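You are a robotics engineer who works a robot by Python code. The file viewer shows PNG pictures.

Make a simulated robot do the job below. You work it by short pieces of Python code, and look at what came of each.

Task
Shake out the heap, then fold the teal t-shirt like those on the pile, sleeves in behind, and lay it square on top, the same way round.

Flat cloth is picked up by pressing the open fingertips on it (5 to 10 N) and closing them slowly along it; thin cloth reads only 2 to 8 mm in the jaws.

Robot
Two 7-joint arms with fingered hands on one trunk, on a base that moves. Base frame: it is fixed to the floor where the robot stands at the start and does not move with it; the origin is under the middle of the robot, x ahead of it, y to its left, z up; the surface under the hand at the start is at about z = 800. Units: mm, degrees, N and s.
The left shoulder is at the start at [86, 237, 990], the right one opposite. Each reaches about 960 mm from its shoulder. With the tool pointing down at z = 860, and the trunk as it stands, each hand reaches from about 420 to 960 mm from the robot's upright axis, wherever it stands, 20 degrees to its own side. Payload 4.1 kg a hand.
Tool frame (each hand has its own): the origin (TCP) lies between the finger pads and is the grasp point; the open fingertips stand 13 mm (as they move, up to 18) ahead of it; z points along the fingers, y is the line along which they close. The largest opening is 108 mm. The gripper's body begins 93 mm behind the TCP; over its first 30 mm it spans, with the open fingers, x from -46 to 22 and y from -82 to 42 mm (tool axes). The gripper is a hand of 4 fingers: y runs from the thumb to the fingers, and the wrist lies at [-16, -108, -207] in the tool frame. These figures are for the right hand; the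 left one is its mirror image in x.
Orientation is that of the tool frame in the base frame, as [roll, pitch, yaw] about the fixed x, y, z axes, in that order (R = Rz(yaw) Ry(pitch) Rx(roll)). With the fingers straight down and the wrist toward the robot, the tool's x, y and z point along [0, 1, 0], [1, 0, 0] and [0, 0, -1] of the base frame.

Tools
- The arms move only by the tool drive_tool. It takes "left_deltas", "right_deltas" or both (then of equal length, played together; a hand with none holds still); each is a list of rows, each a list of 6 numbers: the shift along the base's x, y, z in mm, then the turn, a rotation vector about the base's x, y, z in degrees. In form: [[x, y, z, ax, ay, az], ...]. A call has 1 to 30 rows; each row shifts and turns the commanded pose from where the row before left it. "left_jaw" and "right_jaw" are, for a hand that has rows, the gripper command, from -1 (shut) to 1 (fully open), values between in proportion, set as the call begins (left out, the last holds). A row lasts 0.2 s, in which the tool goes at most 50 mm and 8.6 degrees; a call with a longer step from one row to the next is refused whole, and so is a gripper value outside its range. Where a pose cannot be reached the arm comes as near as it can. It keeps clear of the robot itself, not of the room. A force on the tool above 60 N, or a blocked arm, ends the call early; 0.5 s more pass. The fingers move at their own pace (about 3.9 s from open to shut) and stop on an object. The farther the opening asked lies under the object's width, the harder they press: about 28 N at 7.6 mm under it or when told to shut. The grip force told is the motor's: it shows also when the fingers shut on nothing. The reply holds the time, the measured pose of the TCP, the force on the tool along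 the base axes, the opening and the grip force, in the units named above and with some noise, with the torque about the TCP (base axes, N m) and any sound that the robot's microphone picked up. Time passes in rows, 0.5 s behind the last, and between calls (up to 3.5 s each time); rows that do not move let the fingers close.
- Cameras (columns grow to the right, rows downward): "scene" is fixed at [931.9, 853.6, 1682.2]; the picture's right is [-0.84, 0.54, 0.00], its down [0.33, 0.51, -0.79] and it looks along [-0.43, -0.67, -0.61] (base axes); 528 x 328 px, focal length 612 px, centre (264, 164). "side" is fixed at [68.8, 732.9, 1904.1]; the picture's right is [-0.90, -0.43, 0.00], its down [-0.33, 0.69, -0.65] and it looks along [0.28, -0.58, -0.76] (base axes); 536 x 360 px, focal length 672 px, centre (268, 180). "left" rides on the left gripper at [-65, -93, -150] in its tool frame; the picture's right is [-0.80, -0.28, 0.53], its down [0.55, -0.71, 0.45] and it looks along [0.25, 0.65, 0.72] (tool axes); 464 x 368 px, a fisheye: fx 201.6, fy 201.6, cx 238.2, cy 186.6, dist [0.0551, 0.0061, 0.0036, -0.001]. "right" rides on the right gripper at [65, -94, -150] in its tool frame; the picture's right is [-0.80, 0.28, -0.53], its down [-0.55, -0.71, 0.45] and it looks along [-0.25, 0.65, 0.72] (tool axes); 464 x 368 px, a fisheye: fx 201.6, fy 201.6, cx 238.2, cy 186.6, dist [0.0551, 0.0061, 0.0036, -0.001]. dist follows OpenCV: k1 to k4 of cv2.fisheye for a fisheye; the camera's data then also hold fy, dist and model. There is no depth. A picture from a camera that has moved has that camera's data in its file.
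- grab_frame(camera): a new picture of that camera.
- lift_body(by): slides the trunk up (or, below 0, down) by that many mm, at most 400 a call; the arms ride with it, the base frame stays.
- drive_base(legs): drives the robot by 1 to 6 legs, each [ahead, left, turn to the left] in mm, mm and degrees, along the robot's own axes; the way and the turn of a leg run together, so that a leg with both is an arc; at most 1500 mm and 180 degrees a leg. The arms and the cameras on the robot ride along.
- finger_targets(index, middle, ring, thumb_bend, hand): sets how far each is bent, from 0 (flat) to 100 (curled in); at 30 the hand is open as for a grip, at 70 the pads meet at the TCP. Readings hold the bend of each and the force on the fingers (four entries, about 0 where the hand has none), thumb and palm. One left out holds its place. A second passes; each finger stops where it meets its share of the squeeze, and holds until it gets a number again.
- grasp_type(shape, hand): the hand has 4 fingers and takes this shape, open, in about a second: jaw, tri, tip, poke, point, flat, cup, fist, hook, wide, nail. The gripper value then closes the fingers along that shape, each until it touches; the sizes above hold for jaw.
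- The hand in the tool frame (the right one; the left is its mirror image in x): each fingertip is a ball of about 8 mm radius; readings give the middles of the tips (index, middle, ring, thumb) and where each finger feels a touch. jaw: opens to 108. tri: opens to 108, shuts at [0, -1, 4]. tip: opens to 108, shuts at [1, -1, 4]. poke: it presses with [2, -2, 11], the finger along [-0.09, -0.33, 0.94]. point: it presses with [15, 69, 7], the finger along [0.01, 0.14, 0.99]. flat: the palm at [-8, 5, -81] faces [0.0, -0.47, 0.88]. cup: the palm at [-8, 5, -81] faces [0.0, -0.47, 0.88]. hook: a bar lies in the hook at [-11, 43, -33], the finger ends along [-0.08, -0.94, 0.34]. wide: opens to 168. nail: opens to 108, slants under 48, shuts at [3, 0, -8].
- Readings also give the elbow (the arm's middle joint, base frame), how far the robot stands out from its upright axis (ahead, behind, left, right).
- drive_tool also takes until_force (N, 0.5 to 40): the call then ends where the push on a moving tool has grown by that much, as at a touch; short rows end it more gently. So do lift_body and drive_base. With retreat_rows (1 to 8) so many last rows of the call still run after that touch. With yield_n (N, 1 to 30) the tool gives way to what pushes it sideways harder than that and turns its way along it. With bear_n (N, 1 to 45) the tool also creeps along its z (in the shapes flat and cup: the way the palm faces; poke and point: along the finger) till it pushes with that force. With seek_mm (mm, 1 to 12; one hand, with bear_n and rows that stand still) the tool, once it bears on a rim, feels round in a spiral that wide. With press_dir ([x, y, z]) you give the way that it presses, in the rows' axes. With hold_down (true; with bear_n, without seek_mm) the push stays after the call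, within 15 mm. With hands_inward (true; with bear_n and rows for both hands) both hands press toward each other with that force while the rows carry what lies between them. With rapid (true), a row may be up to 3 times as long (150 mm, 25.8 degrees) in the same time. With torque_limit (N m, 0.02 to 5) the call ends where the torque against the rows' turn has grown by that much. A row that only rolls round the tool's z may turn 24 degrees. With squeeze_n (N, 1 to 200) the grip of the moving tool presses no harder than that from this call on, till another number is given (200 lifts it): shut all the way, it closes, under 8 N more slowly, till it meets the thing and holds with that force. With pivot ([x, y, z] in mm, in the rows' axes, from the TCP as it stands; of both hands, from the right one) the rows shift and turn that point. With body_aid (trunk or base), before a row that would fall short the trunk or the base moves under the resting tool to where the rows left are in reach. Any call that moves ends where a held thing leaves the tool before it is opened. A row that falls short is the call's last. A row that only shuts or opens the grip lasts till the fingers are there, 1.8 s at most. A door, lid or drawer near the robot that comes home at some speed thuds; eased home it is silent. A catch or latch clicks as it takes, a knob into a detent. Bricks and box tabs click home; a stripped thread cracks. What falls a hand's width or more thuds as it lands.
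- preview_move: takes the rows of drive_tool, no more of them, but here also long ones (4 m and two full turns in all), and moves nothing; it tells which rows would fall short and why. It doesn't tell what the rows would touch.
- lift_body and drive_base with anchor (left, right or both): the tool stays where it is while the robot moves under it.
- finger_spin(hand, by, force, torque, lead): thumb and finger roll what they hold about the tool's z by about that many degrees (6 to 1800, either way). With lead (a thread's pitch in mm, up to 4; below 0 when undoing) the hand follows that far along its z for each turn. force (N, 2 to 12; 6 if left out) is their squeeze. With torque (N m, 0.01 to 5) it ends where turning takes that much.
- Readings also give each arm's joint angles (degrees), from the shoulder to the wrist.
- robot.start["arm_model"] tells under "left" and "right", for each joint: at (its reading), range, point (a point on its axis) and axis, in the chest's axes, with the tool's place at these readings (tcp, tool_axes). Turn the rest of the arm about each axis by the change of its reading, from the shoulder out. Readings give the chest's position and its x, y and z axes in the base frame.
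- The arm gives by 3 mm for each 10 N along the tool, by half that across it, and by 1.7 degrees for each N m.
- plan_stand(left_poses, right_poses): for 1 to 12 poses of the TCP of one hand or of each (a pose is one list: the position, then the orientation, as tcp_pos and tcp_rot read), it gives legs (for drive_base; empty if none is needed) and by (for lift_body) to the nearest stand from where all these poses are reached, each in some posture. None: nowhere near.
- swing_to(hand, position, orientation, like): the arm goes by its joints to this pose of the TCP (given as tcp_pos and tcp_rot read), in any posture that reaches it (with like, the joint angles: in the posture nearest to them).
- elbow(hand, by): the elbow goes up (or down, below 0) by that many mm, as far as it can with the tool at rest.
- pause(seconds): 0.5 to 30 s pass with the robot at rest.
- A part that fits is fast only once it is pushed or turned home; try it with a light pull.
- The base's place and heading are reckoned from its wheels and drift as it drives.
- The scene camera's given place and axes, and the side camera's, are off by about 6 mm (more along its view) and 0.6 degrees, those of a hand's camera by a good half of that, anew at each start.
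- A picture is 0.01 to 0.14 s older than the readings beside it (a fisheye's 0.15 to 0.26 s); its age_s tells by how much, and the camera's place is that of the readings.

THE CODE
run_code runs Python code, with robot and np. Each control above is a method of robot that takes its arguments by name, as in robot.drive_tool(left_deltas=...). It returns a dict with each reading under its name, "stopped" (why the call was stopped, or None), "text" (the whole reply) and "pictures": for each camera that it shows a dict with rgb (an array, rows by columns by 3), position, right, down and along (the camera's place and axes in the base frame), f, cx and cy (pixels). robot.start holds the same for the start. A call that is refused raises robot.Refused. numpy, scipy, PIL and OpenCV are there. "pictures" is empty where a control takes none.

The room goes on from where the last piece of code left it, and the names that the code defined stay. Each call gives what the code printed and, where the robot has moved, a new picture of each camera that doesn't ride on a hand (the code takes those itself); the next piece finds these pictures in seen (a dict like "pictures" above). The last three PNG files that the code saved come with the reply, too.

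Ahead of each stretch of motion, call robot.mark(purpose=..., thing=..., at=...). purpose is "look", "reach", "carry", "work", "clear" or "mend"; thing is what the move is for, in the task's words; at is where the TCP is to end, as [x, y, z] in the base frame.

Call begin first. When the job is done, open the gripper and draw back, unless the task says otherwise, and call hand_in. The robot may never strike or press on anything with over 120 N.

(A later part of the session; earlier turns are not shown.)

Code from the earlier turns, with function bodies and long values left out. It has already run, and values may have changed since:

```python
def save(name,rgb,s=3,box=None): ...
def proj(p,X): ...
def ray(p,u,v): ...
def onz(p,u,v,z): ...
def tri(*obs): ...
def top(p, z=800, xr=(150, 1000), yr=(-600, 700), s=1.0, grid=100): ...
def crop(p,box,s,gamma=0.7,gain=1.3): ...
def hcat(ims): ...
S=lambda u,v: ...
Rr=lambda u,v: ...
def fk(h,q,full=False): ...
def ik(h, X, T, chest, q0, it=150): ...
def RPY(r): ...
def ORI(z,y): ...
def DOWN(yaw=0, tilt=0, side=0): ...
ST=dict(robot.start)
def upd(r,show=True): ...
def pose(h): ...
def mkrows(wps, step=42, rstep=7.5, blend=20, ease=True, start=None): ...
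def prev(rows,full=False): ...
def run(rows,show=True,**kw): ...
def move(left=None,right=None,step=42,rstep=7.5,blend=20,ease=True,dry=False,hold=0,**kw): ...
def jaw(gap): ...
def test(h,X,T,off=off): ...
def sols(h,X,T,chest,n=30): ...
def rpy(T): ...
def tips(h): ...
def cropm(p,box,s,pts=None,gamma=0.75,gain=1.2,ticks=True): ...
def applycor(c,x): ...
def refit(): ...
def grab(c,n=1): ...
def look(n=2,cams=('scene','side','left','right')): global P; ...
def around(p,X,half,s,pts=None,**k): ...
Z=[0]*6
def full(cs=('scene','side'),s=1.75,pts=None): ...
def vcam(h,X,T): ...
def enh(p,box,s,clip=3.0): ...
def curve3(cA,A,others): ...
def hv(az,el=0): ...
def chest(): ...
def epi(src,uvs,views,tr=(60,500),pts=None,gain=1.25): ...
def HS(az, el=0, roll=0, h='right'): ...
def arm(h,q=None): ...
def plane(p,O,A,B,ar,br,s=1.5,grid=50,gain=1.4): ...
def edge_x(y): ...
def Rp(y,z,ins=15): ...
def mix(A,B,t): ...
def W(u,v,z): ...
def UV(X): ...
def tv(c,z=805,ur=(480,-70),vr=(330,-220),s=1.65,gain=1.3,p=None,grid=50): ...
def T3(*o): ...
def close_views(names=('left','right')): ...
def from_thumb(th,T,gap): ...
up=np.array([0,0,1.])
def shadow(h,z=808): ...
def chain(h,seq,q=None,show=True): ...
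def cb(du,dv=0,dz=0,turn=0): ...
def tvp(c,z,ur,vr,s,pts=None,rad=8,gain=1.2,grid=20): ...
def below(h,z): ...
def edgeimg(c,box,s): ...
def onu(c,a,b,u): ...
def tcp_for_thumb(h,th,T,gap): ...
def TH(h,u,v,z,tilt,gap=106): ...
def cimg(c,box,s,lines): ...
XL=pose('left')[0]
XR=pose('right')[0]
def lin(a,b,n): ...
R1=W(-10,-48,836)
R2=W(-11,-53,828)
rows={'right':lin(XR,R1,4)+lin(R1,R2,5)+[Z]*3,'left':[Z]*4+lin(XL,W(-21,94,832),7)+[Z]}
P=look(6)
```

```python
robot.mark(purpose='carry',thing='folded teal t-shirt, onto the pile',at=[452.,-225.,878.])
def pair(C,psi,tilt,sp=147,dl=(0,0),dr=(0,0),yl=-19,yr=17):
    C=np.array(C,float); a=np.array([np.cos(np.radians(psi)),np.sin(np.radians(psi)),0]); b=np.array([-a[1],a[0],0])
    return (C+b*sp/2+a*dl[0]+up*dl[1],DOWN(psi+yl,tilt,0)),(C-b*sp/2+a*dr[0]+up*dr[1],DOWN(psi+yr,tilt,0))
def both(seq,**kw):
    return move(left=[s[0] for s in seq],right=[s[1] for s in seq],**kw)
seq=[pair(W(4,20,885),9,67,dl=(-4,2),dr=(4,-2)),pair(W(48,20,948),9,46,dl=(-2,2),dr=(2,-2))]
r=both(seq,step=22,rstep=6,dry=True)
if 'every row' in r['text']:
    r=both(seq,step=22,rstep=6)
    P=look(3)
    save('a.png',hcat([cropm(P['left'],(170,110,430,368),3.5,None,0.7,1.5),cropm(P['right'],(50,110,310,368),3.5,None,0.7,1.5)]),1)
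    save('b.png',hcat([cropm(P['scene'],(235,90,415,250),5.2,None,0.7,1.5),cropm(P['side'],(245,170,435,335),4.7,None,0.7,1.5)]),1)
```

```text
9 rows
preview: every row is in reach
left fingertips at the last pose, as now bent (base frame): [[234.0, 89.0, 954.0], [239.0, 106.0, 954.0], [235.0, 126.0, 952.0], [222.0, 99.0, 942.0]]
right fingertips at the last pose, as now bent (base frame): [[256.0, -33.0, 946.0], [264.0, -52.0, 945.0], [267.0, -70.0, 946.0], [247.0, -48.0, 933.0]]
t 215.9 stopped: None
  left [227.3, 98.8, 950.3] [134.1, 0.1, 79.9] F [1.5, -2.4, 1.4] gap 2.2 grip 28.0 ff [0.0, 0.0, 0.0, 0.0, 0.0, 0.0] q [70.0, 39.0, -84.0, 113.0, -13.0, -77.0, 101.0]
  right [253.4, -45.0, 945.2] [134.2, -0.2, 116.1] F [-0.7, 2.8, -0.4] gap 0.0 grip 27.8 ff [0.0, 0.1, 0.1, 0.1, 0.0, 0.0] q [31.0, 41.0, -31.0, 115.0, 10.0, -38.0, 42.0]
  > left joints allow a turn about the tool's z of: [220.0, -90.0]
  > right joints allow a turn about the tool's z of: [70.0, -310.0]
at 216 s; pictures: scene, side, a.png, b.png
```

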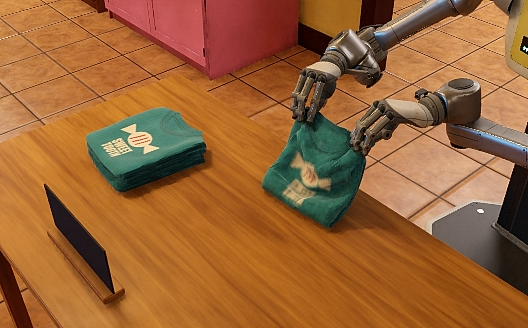

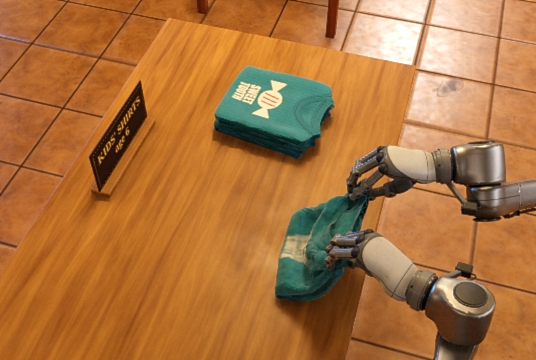

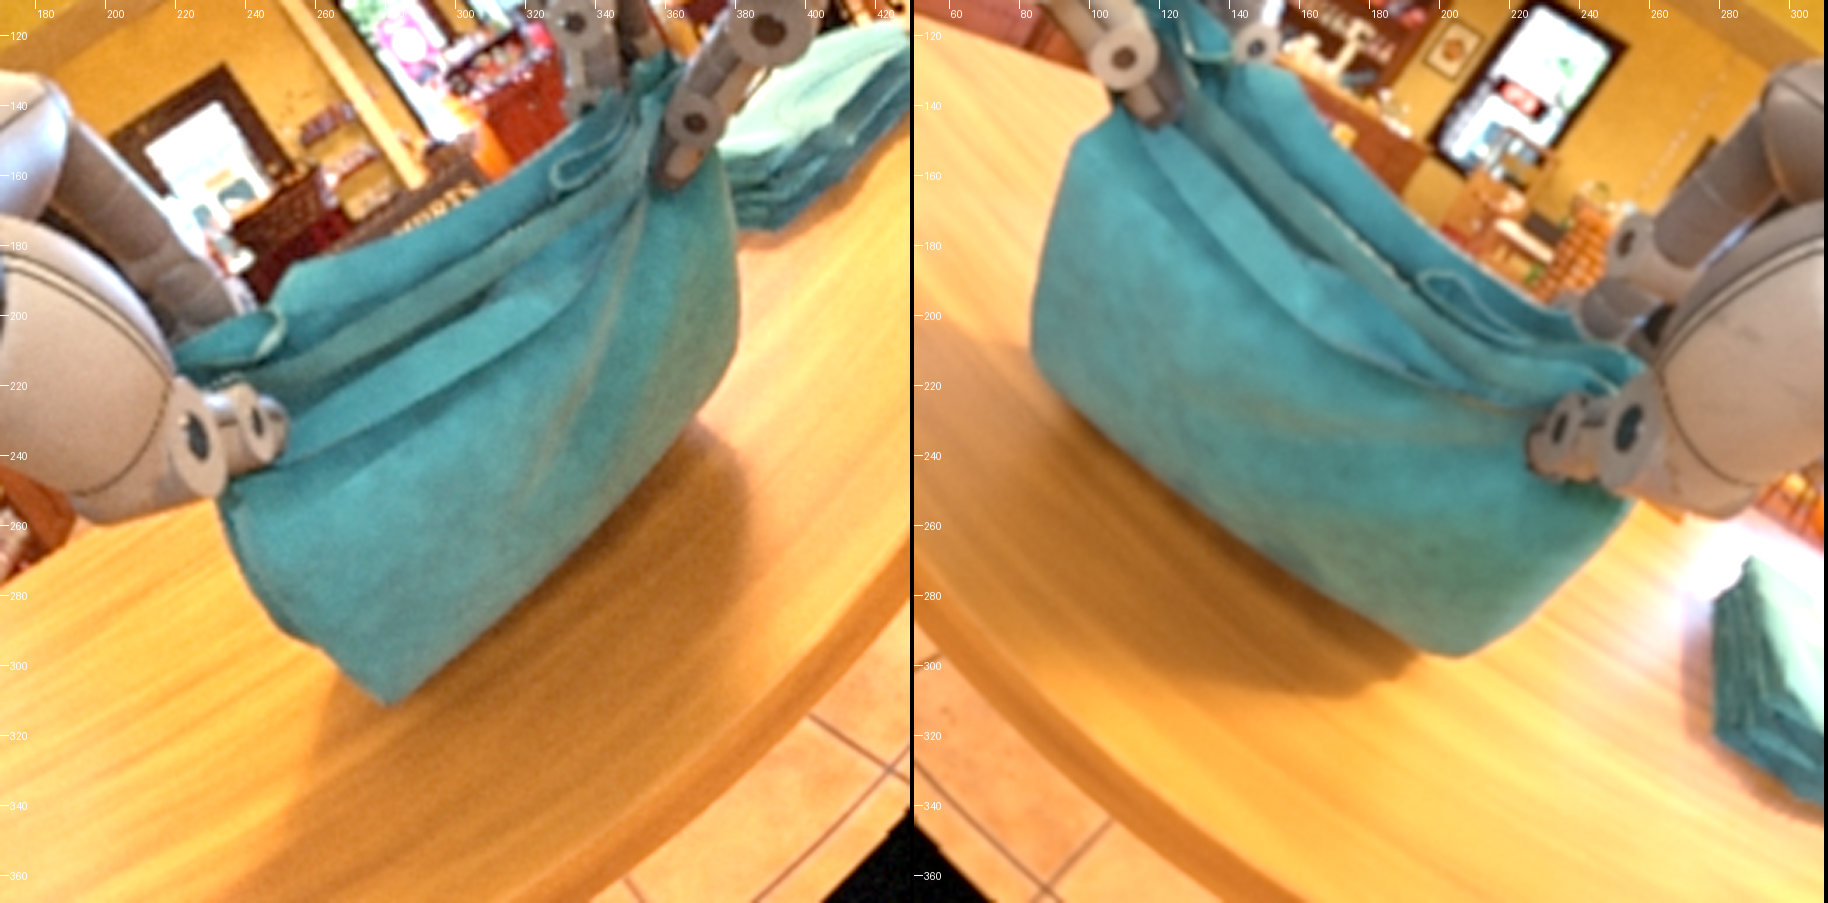

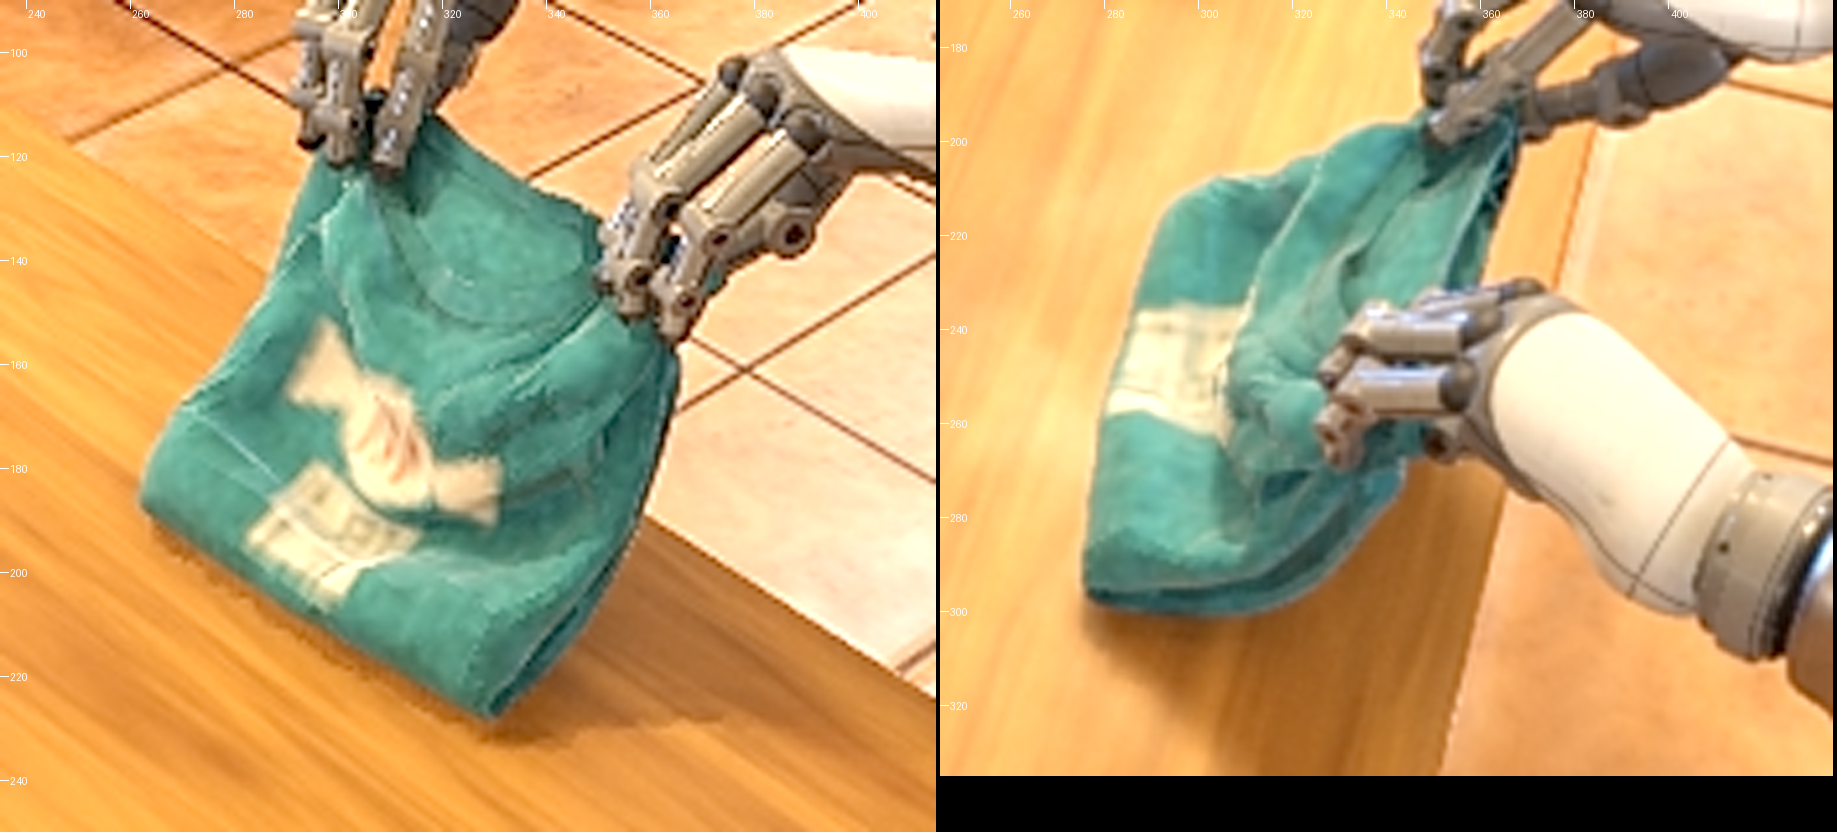

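```python
seq=[pair(W(105,20,992),9,29,dl=(0,2),dr=(0,-2)),pair(W(165,30,1035),7,18,dl=(0,2),dr=(0,-2)),pair((402,110,1080),0.5,14,dl=(0,2),dr=(0,-2))]
r=both(seq,step=22,rstep=6,dry=True)
if 'every row' in r['text']:
    r=both(seq,step=22,rstep=6)
    P=look(3)
    save('a.png',hcat([cropm(P['left'],(170,110,430,368),3.5,None,0.7,1.5),cropm(P['right'],(50,110,310,368),3.5,None,0.7,1.5)]),1)
    save('b.png',hcat([cropm(P['scene'],(215,70,415,270),4.6,None,0.7,1.5),cropm(P['side'],(185,150,385,350),4.6,None,0.7,1.5)]),1)
```

```text
13 rows
preview: every row is in reach
left fingertips at the last pose, as now bent (base frame): [[409.0, 175.0, 1080.0], [414.0, 191.0, 1079.0], [411.0, 210.0, 1082.0], [393.0, 185.0, 1078.0]]
right fingertips at the last pose, as now bent (base frame): [[406.0, 47.0, 1074.0], [410.0, 27.0, 1075.0], [413.0, 10.0, 1078.0], [391.0, 32.0, 1071.0]]
t 219.1 stopped: None
  left [401.4, 183.3, 1081.5] [165.7, 0.2, 71.6] F [0.9, -3.8, 0.2] gap 1.8 grip 28.3 ff [0.0, 0.1, 0.0, 0.0, 0.0, 0.0] q [95.0, 41.0, -75.0, 72.0, 68.0, -52.0, 43.0]
  right [403.8, 37.1, 1078.2] [166.0, 0.3, 107.5] F [0.1, 1.5, -1.7] gap 0.0 grip 28.1 ff [0.0, 0.1, 0.1, 0.0, 0.0, 0.0] q [83.0, 32.0, -48.0, 70.0, 51.0, -68.0, 34.0]
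  > left joints allow a turn about the tool's z of: [50.0, -60.0]
  > right joints allow a turn about the tool's z of: [50.0, -50.0]
at 219 s; pictures: scene, side, a.png, b.png
```

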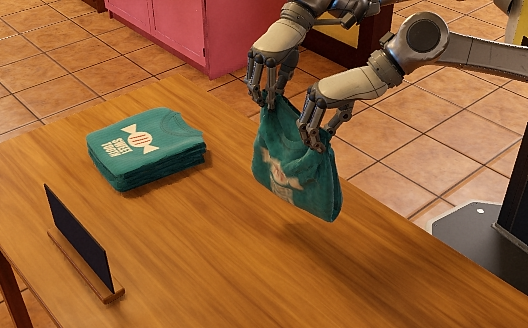

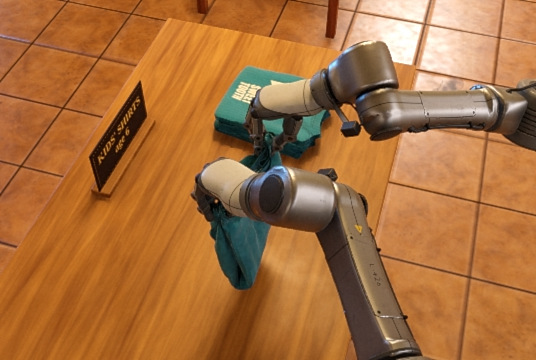

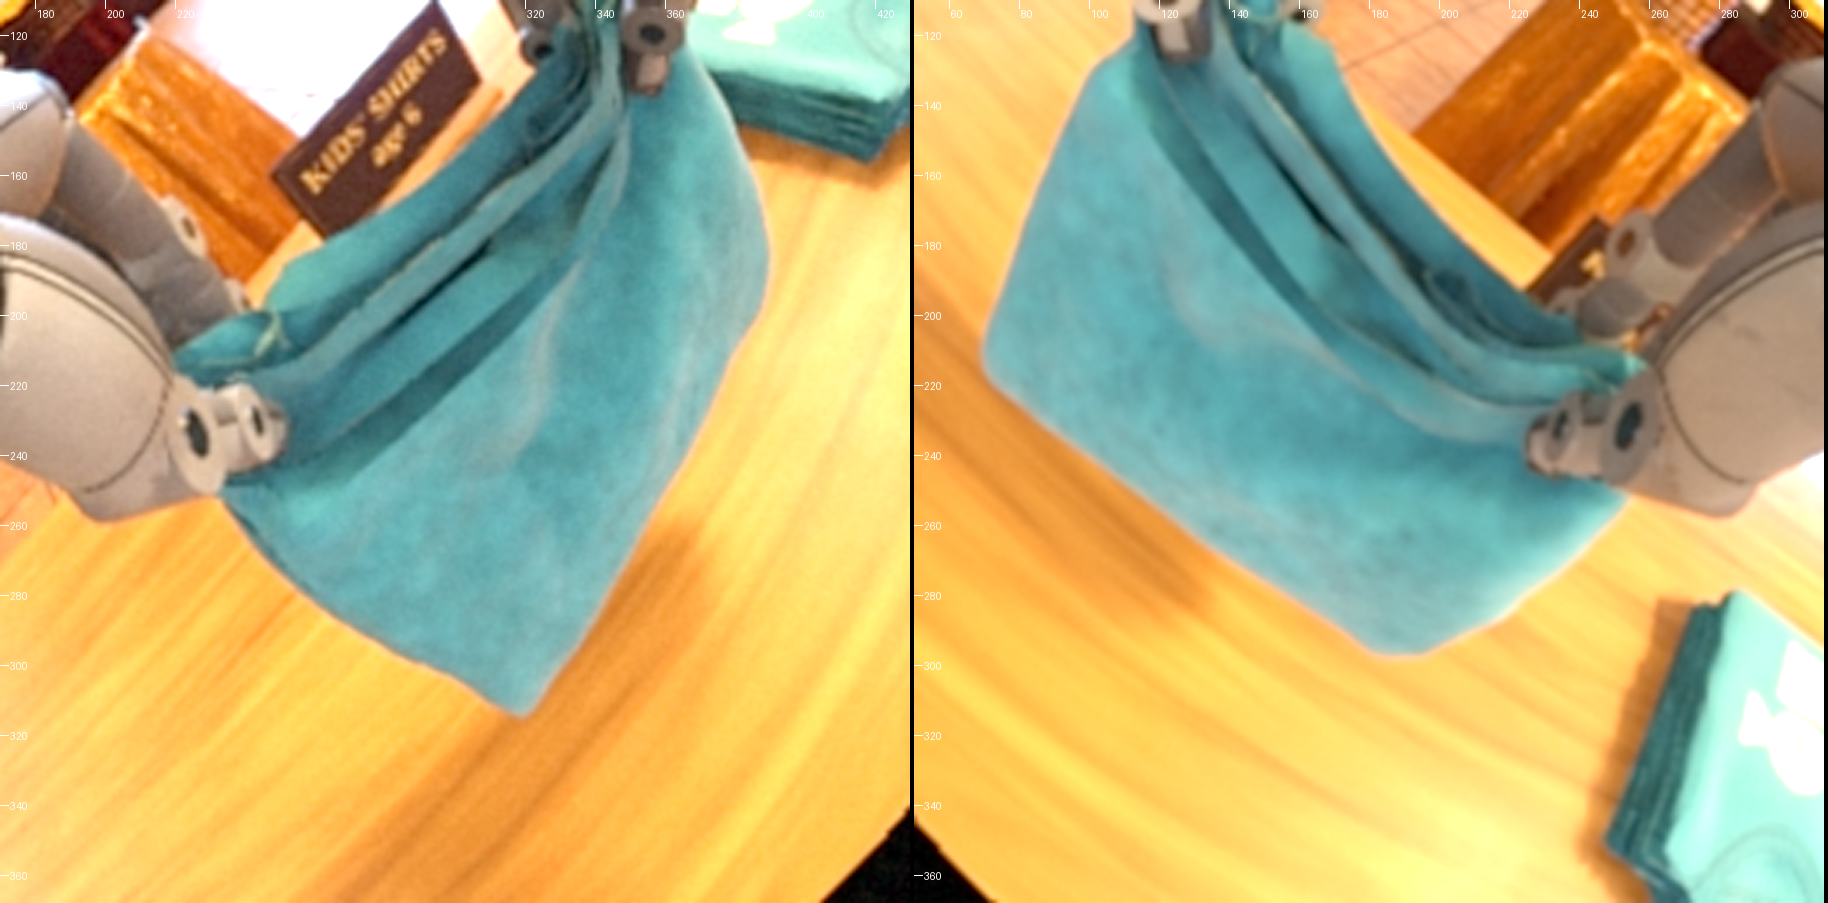

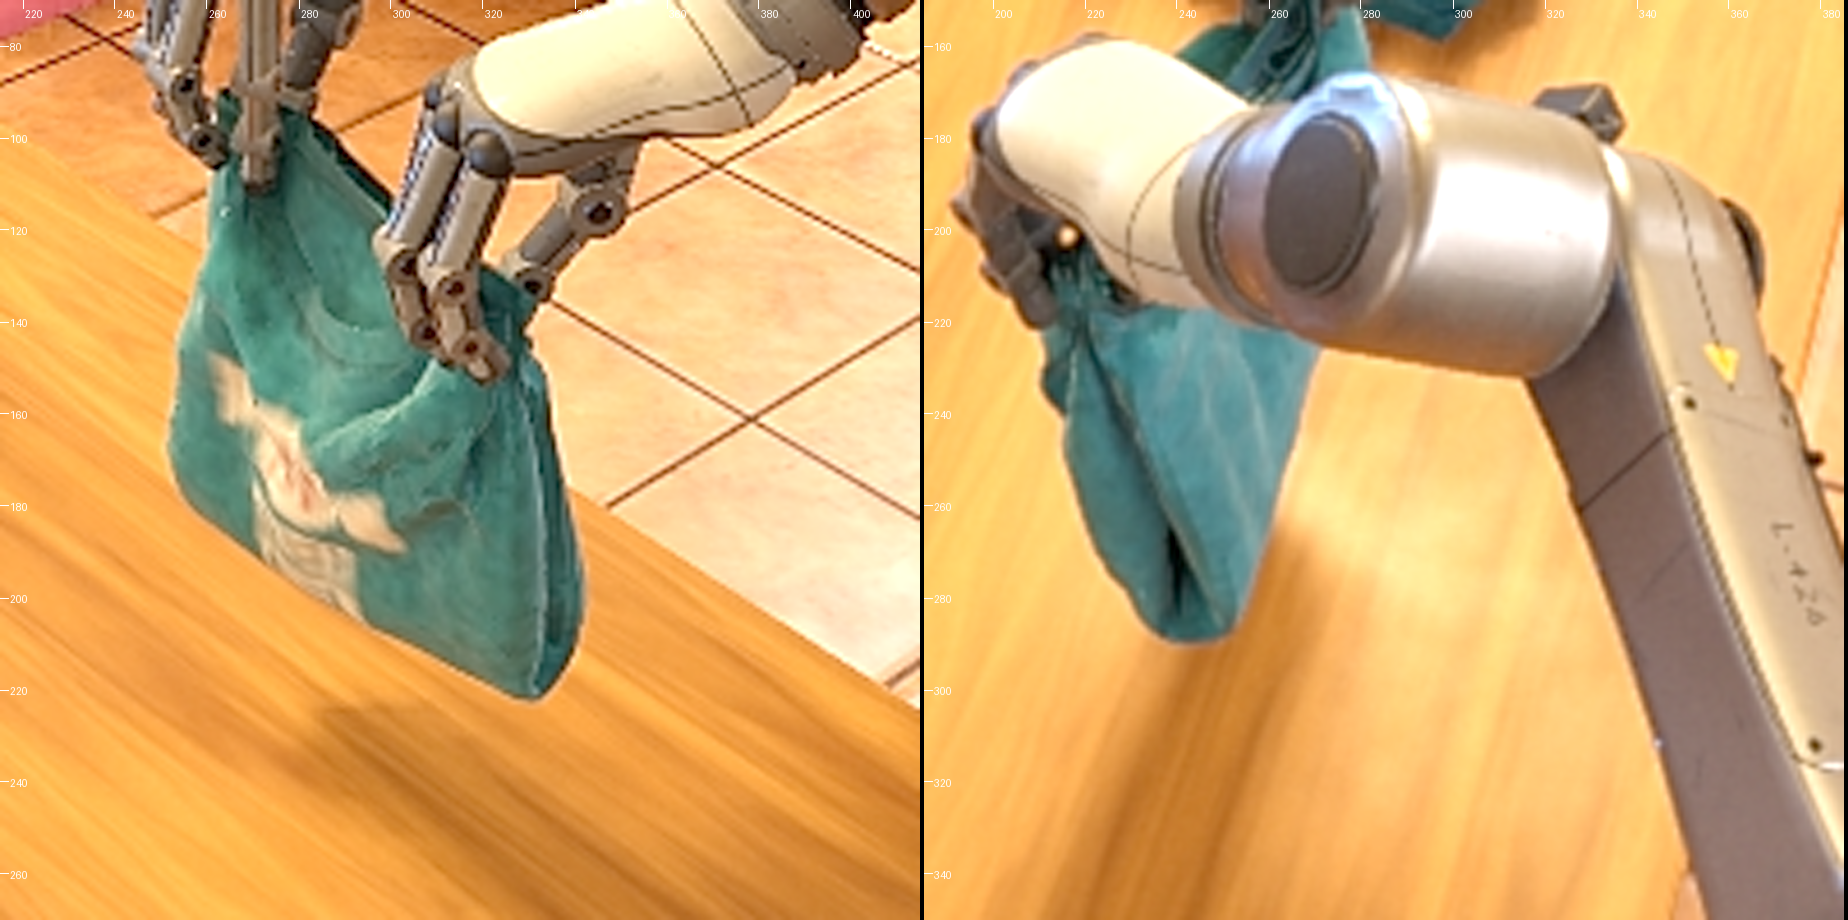

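```python
BL=T3(('left',319,313),('right',71,216),('scene',332,221),('side',246,288))
BR=T3(('left',386,197),('right',190,296))
BR2=T3(('left',386,197),('right',190,296),('scene',256,178))
print(pose('left')[0],pose('right')[0],ST['robot x, y, heading'],ST['stands out'])
```

```text
[192.5 174.5 895.9] [358.8 202.5 895.9] [[-2.8, -2.5], [5.6, 3.9], [5.2, -2.5], [-1.2, 3.2]]
[196.5 -28.6 916.8] [394.6   2.5 916.8] [[-2.3, -2.1], [-2.4, 2.3]]
[210.5 -42.  880.5] [410.5  -8.6 880.5] [[-4.5, 1.8], [-1.1, 4.1], [-1.2, -2.0]]
[ 401.4  183.3 1081.5] [ 403.8   37.1 1078.2] [-473.1, 102.7, 0.5] [920.0, 290.0, 420.0, 400.0]
at 219 s; pictures: none, as the robot has not moved
```

```python
def onx(c,a,b,x):
    o=P[c]['position']; d=ray(P[c],a,b); return (o+d*(x-o[0])/d[0]).round(1)
T3(('scene',331,221),('side',241,289)); T3(('left',319,314),('side',249,287)); T3(('left',319,314),('right',71,217))
for x in (385,400,415):
    print(x,'Lcam',onx('left',319,314,x),onx('left',350,255,x),onx('left',386,200,x),'Rcam',onx('right',72,218,x),onx('right',130,262,x),onx('right',185,297,x),'scene',onx('scene',330,222,x),onx('scene',292,203,x),onx('scene',255,180,x))
save('a.png',hcat([plane(P[c],np.array([402.,0,0]),np.array([0,1.,0]),np.array([0,0,1.]),(260,-40),(1140,820),2.0,50,1.4) for c in ('left','right','scene')]),1)
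```

```text
[201.6 168.  889.9] [368.8 197.5 889.9] [[0.2, 0.3], [0.1, -0.5]]
[182.9 174.1 911.5] [349.4 200.6 911.5] [[-1.0, -1.1], [1.0, 0.6]]
[179.3 173.6 919.7] [345.9 199.5 919.7] [[-0.5, -0.6], [-0.6, 0.4]]
385 Lcam [385.  217.1 786.1] [385.  107.7 891.6] [385.   10.1 919.2] Rcam [385.  257.7 795.2] [385.  101.7 886.7] [385.   10.2 935.1] scene [385.  213.  908.3] [385.   91.6 866.3] [385.  -50.6 830.1]
400 Lcam [400.  223.7 736.3] [400.  101.2 854.4] [400.   -7.9 885.2] Rcam [400.  281.6 745.6] [400.  106.6 848.3] [400.    3.9 902.5] scene [400.  230.6 929.5] [400.  112.5 888.6] [400.  -25.8 853.4]
415 Lcam [415.  230.3 686.5] [415.   94.8 817.1] [415.  -26.  851.3] Rcam [415.  305.6 696. ] [415.  111.5 809.8] [415.   -2.4 870. ] scene [415.  248.1 950.6] [415.  133.4 910.9] [415.   -1.  876.7]
at 219 s; pictures: a.png
```

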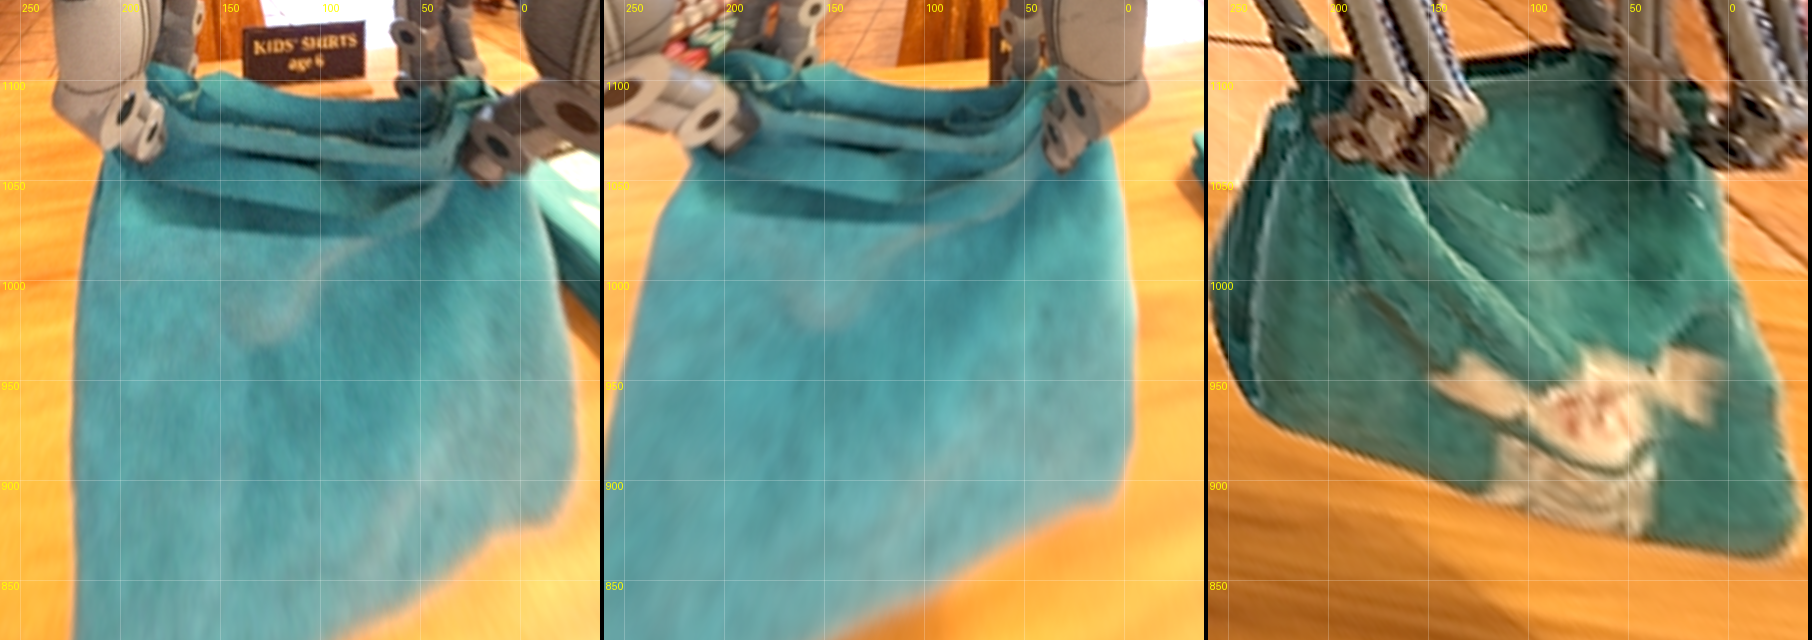

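```python
r=upd(robot.drive_base(legs=[[254,-400,0]]))
print(ST['robot x, y, heading'])
P=look(4)
save('a.png',hcat([cropm(P['left'],(170,100,464,368),3.1,None,0.7,1.3),cropm(P['right'],(10,100,304,368),3.1,None,0.7,1.3)]),1)
save('b.png',hcat([cropm(P['scene'],(40,20,240,215),4.6,None,0.7,1.4),cropm(P['side'],(160,0,360,180),4.6,None,0.7,1.4)]),1)
```

```text
t 222.9 stopped: None
  left [664.4, -228.8, 1081.7] [166.0, 0.2, 71.3] F [1.6, -4.6, 0.2] gap 1.8 grip 27.5 ff [0.1, 0.0, 0.0, 0.0, 0.0, 0.0] q [95.0, 41.0, -75.0, 72.0, 68.0, -52.0, 43.0]
  right [665.5, -375.7, 1078.1] [165.9, 0.1, 107.1] F [1.2, 1.2, -0.9] gap 0.0 grip 28.3 ff [0.0, 0.1, 0.0, 0.0, 0.0, 0.0] q [83.0, 32.0, -48.0, 70.0, 51.0, -67.0, 34.0]
[-207.9, -300.9, 0.1]
at 223 s; pictures: scene, side, a.png, b.png
```

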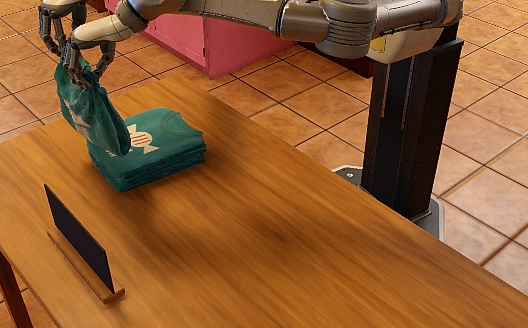

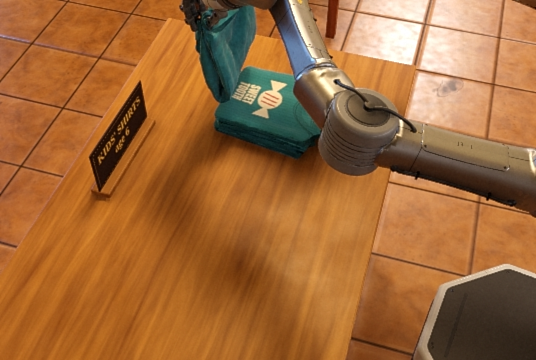

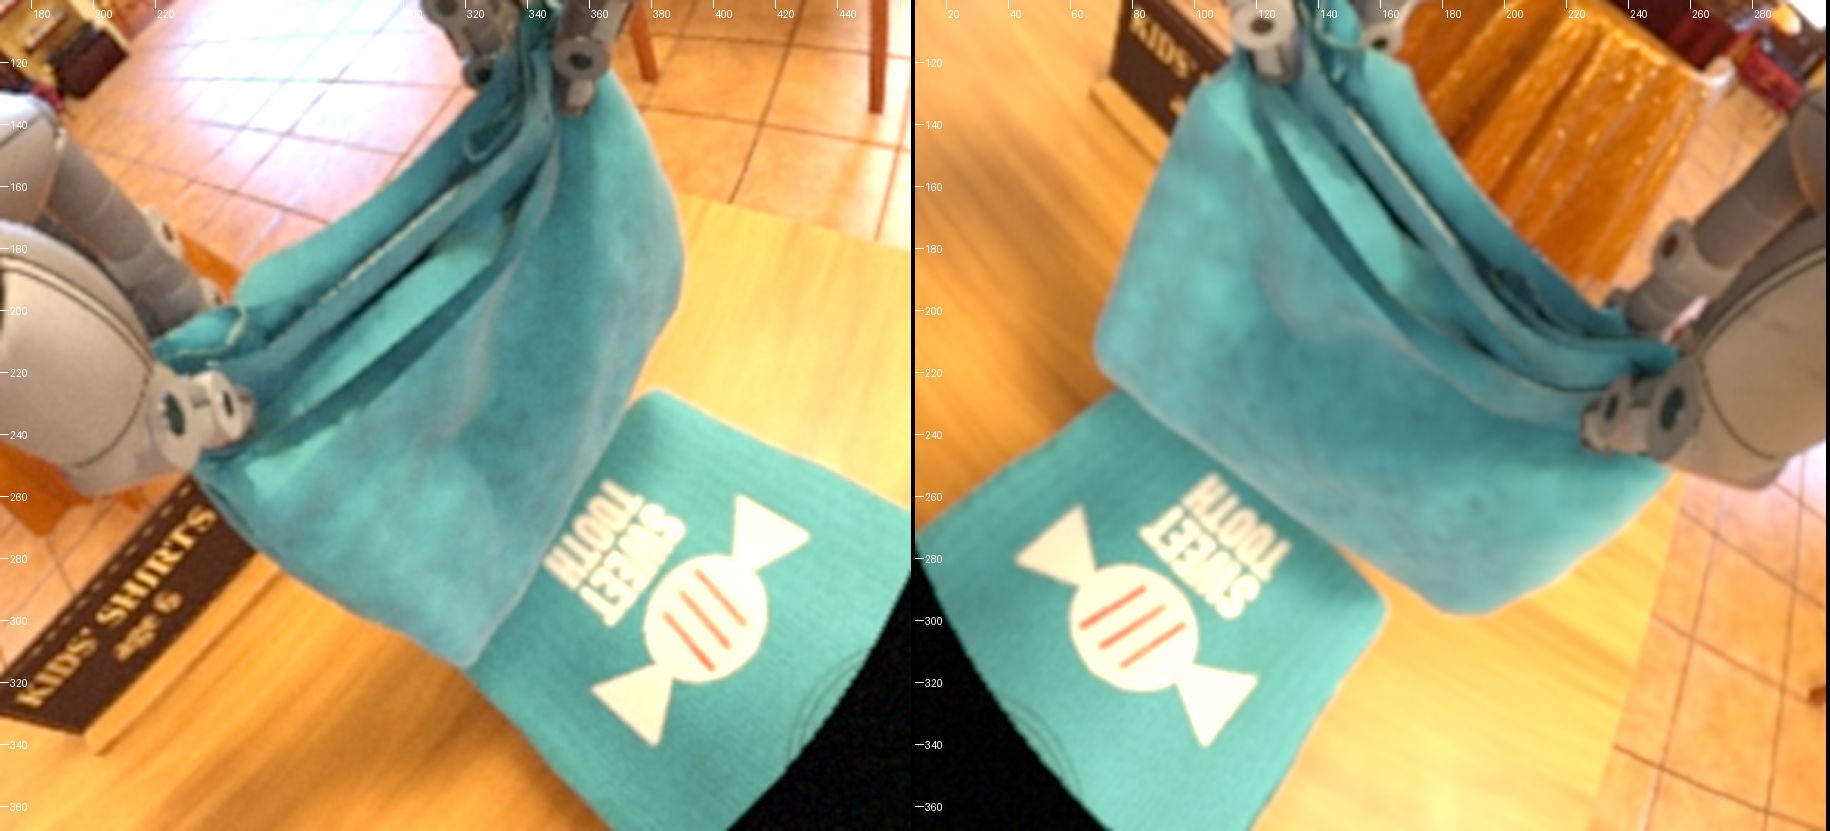

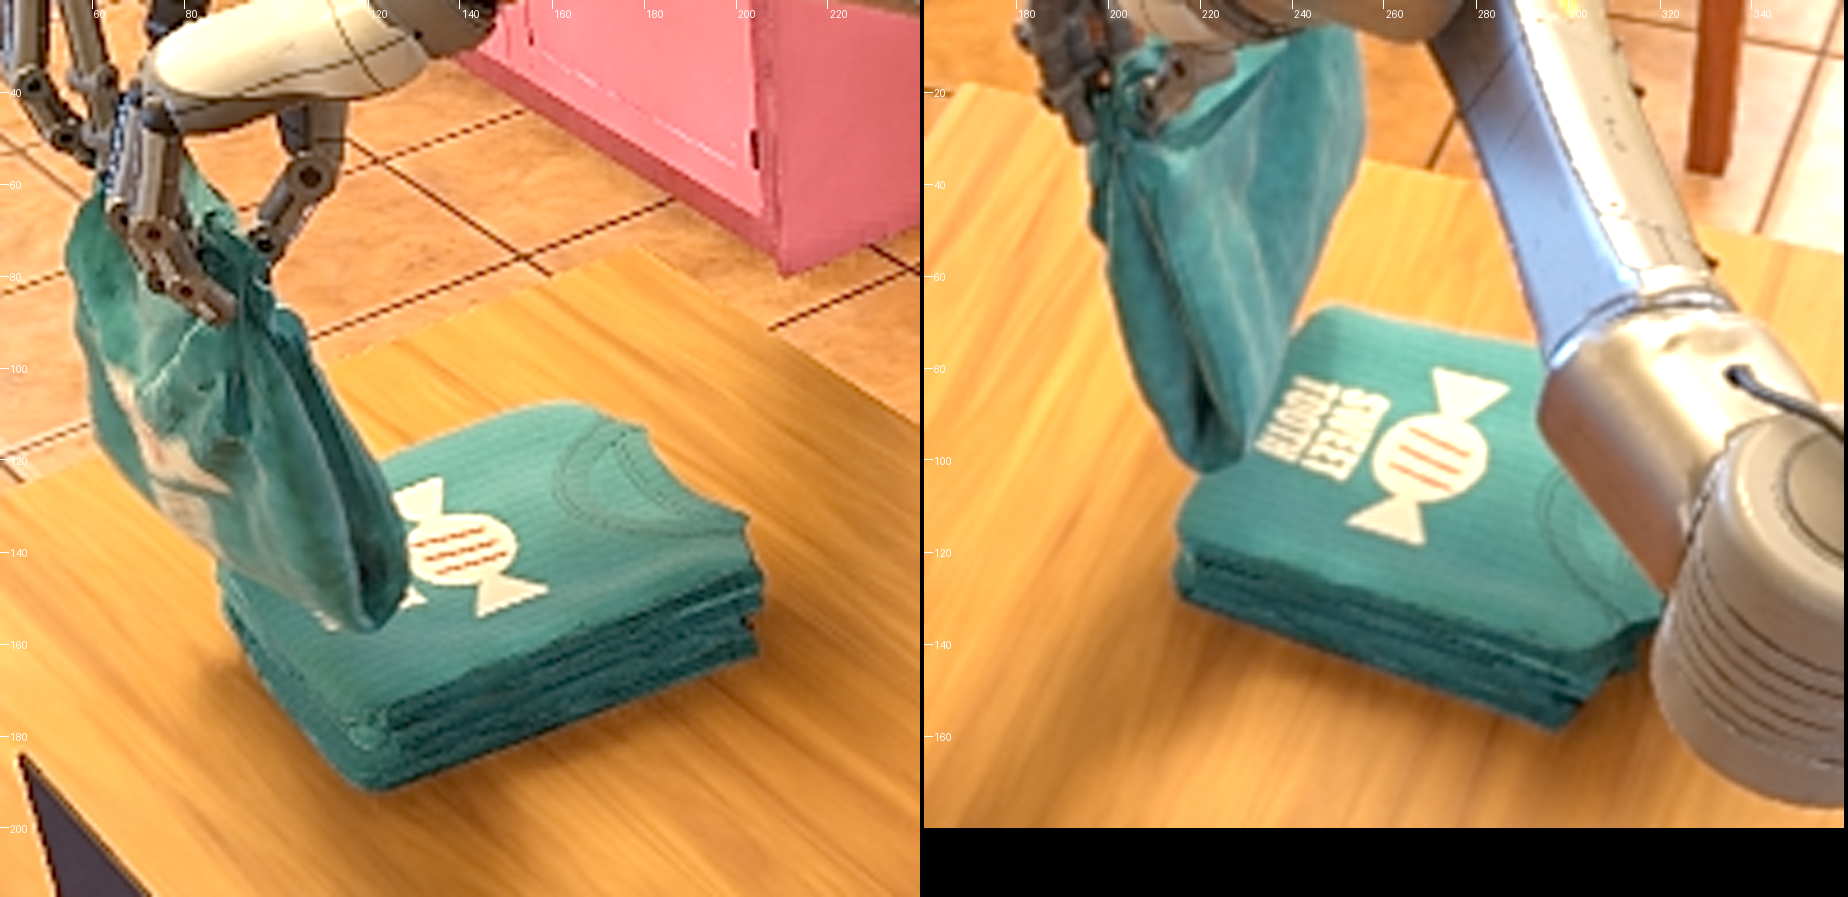

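```python
P=look(6)
save('a.png',hcat([top(P[c],858,(420,720),(-440,-160),3.2,50) for c in ('left','right')]),1)
save('b.png',hcat([cropm(P['left'],(335,240,445,350),8,None,1.0,1.0),cropm(P['right'],(30,240,140,350),8,None,1.0,1.0)]),1)
```

```text
at 223 s; pictures: a.png, b.png
```

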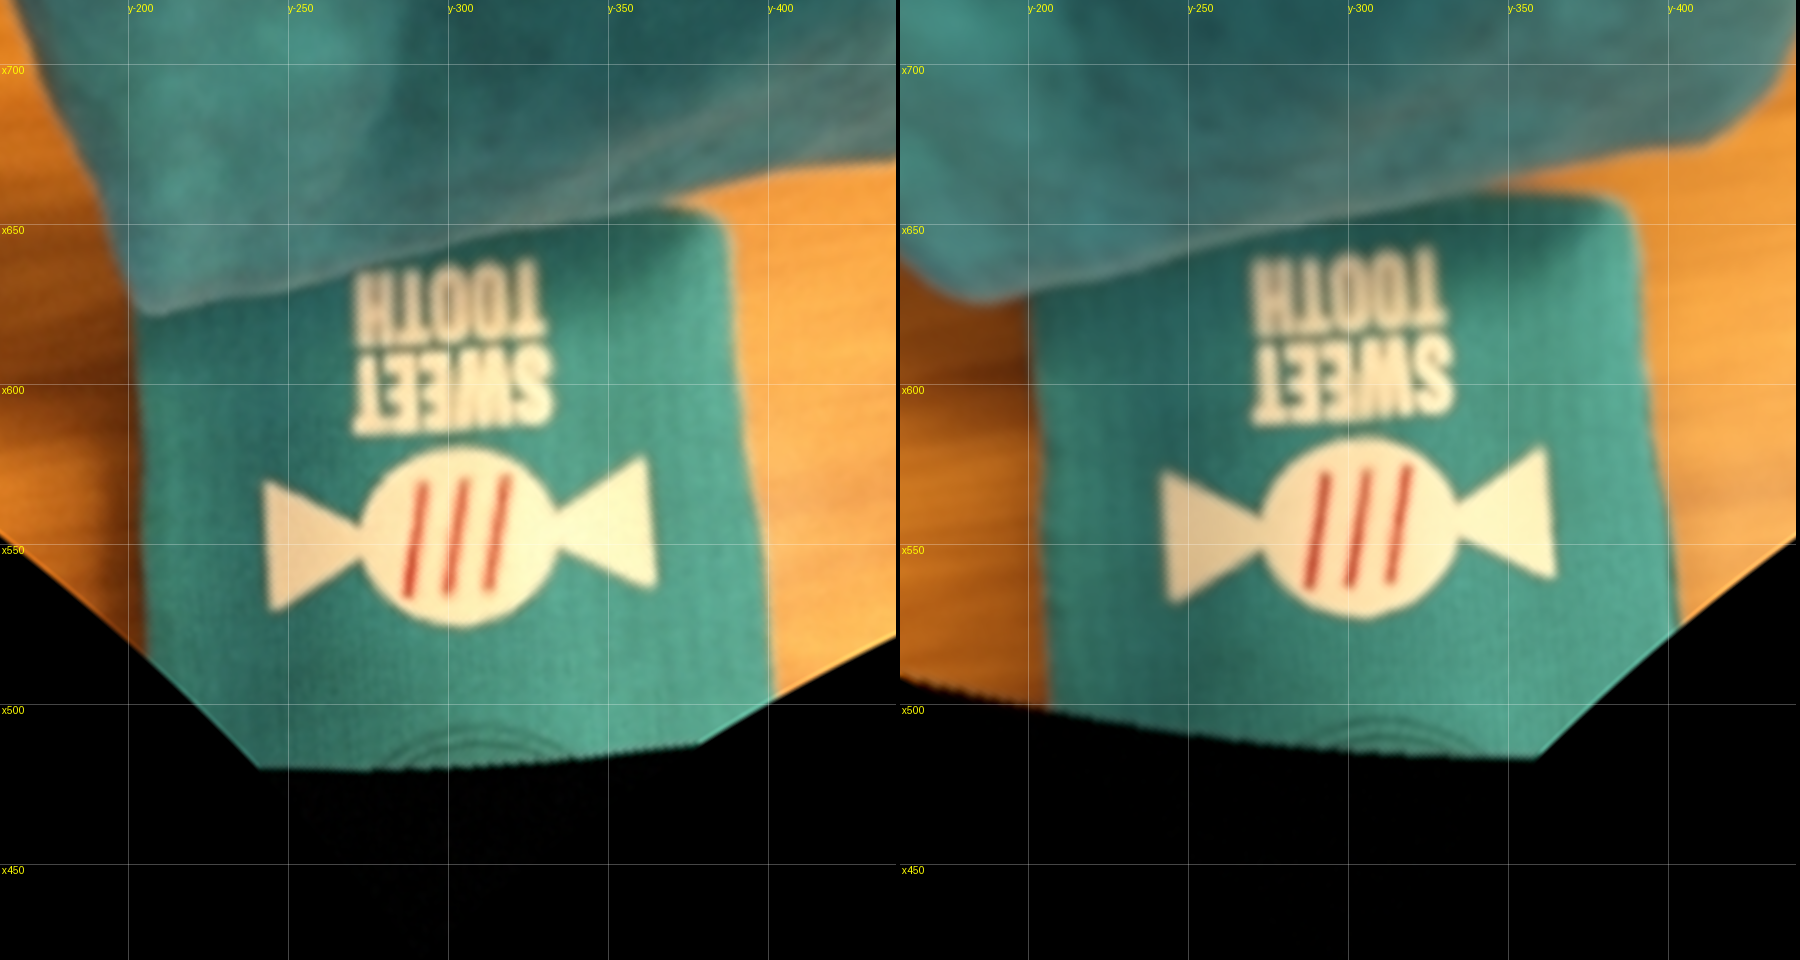

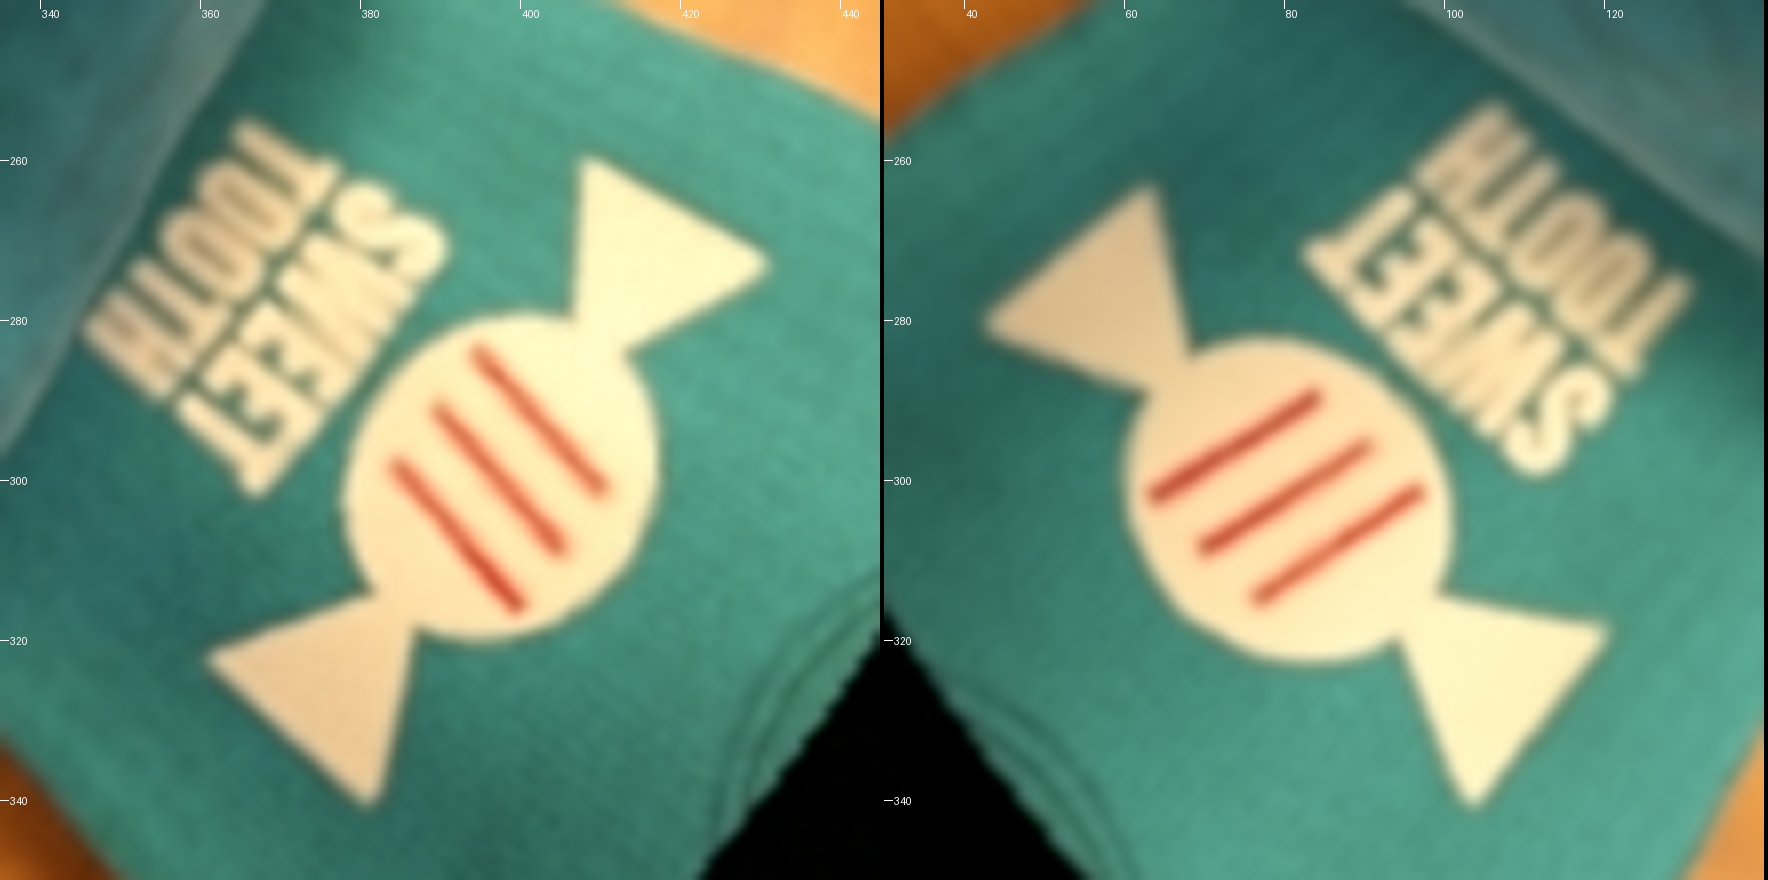

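```python
seq=[pair((680,-289,1062),-7,22,dl=(0,2),dr=(0,-2))]
r=both(seq,step=10,rstep=3,dry=True)
if 'every row' in r['text']:
    r=both(seq,step=10,rstep=3)
    P=look(4)
    save('a.png',hcat([top(P[c],858,(520,760),(-450,-150),3.0,50) for c in ('left','right')]),1)
    save('b.png',hcat([cropm(P['scene'],(30,30,230,215),4.6,None,0.7,1.4),cropm(P['side'],(160,0,360,180),4.6,None,0.7,1.4)]),1)
    print(P['left']['position'],P['right']['position'])
```

```text
5 rows
preview: every row is in reach
left fingertips at the last pose, as now bent (base frame): [[696.0, -226.0, 1064.0], [703.0, -211.0, 1063.0], [703.0, -192.0, 1065.0], [682.0, -214.0, 1059.0]]
right fingertips at the last pose, as now bent (base frame): [[675.0, -351.0, 1057.0], [676.0, -375.0, 1057.0], [675.0, -390.0, 1059.0], [659.0, -364.0, 1051.0]]
t 224.6 stopped: None
  left [689.5, -216.3, 1063.3] [158.0, 0.1, 64.1] F [-0.4, -3.4, 2.9] gap 1.8 grip 28.1 ff [0.1, 0.0, 0.0, 0.1, 0.0, 0.0] q [89.0, 42.0, -73.0, 71.0, 66.0, -39.0, 35.0]
  right [671.6, -361.6, 1059.7] [157.9, 0.0, 100.1] F [0.9, 1.5, -0.3] gap 0.0 grip 27.2 ff [0.1, 0.1, 0.0, 0.0, 0.0, 0.1] q [78.0, 30.0, -50.0, 75.0, 34.0, -65.0, 49.0]
  > left joints allow a turn about the tool's z of: [40.0, -70.0]
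  > right joints allow a turn about the tool's z of: [60.0, -70.0]
[ 532.  -211.9 1167. ] [ 518.9 -321.9 1163.8]
at 225 s; pictures: scene, side, a.png, b.png
```

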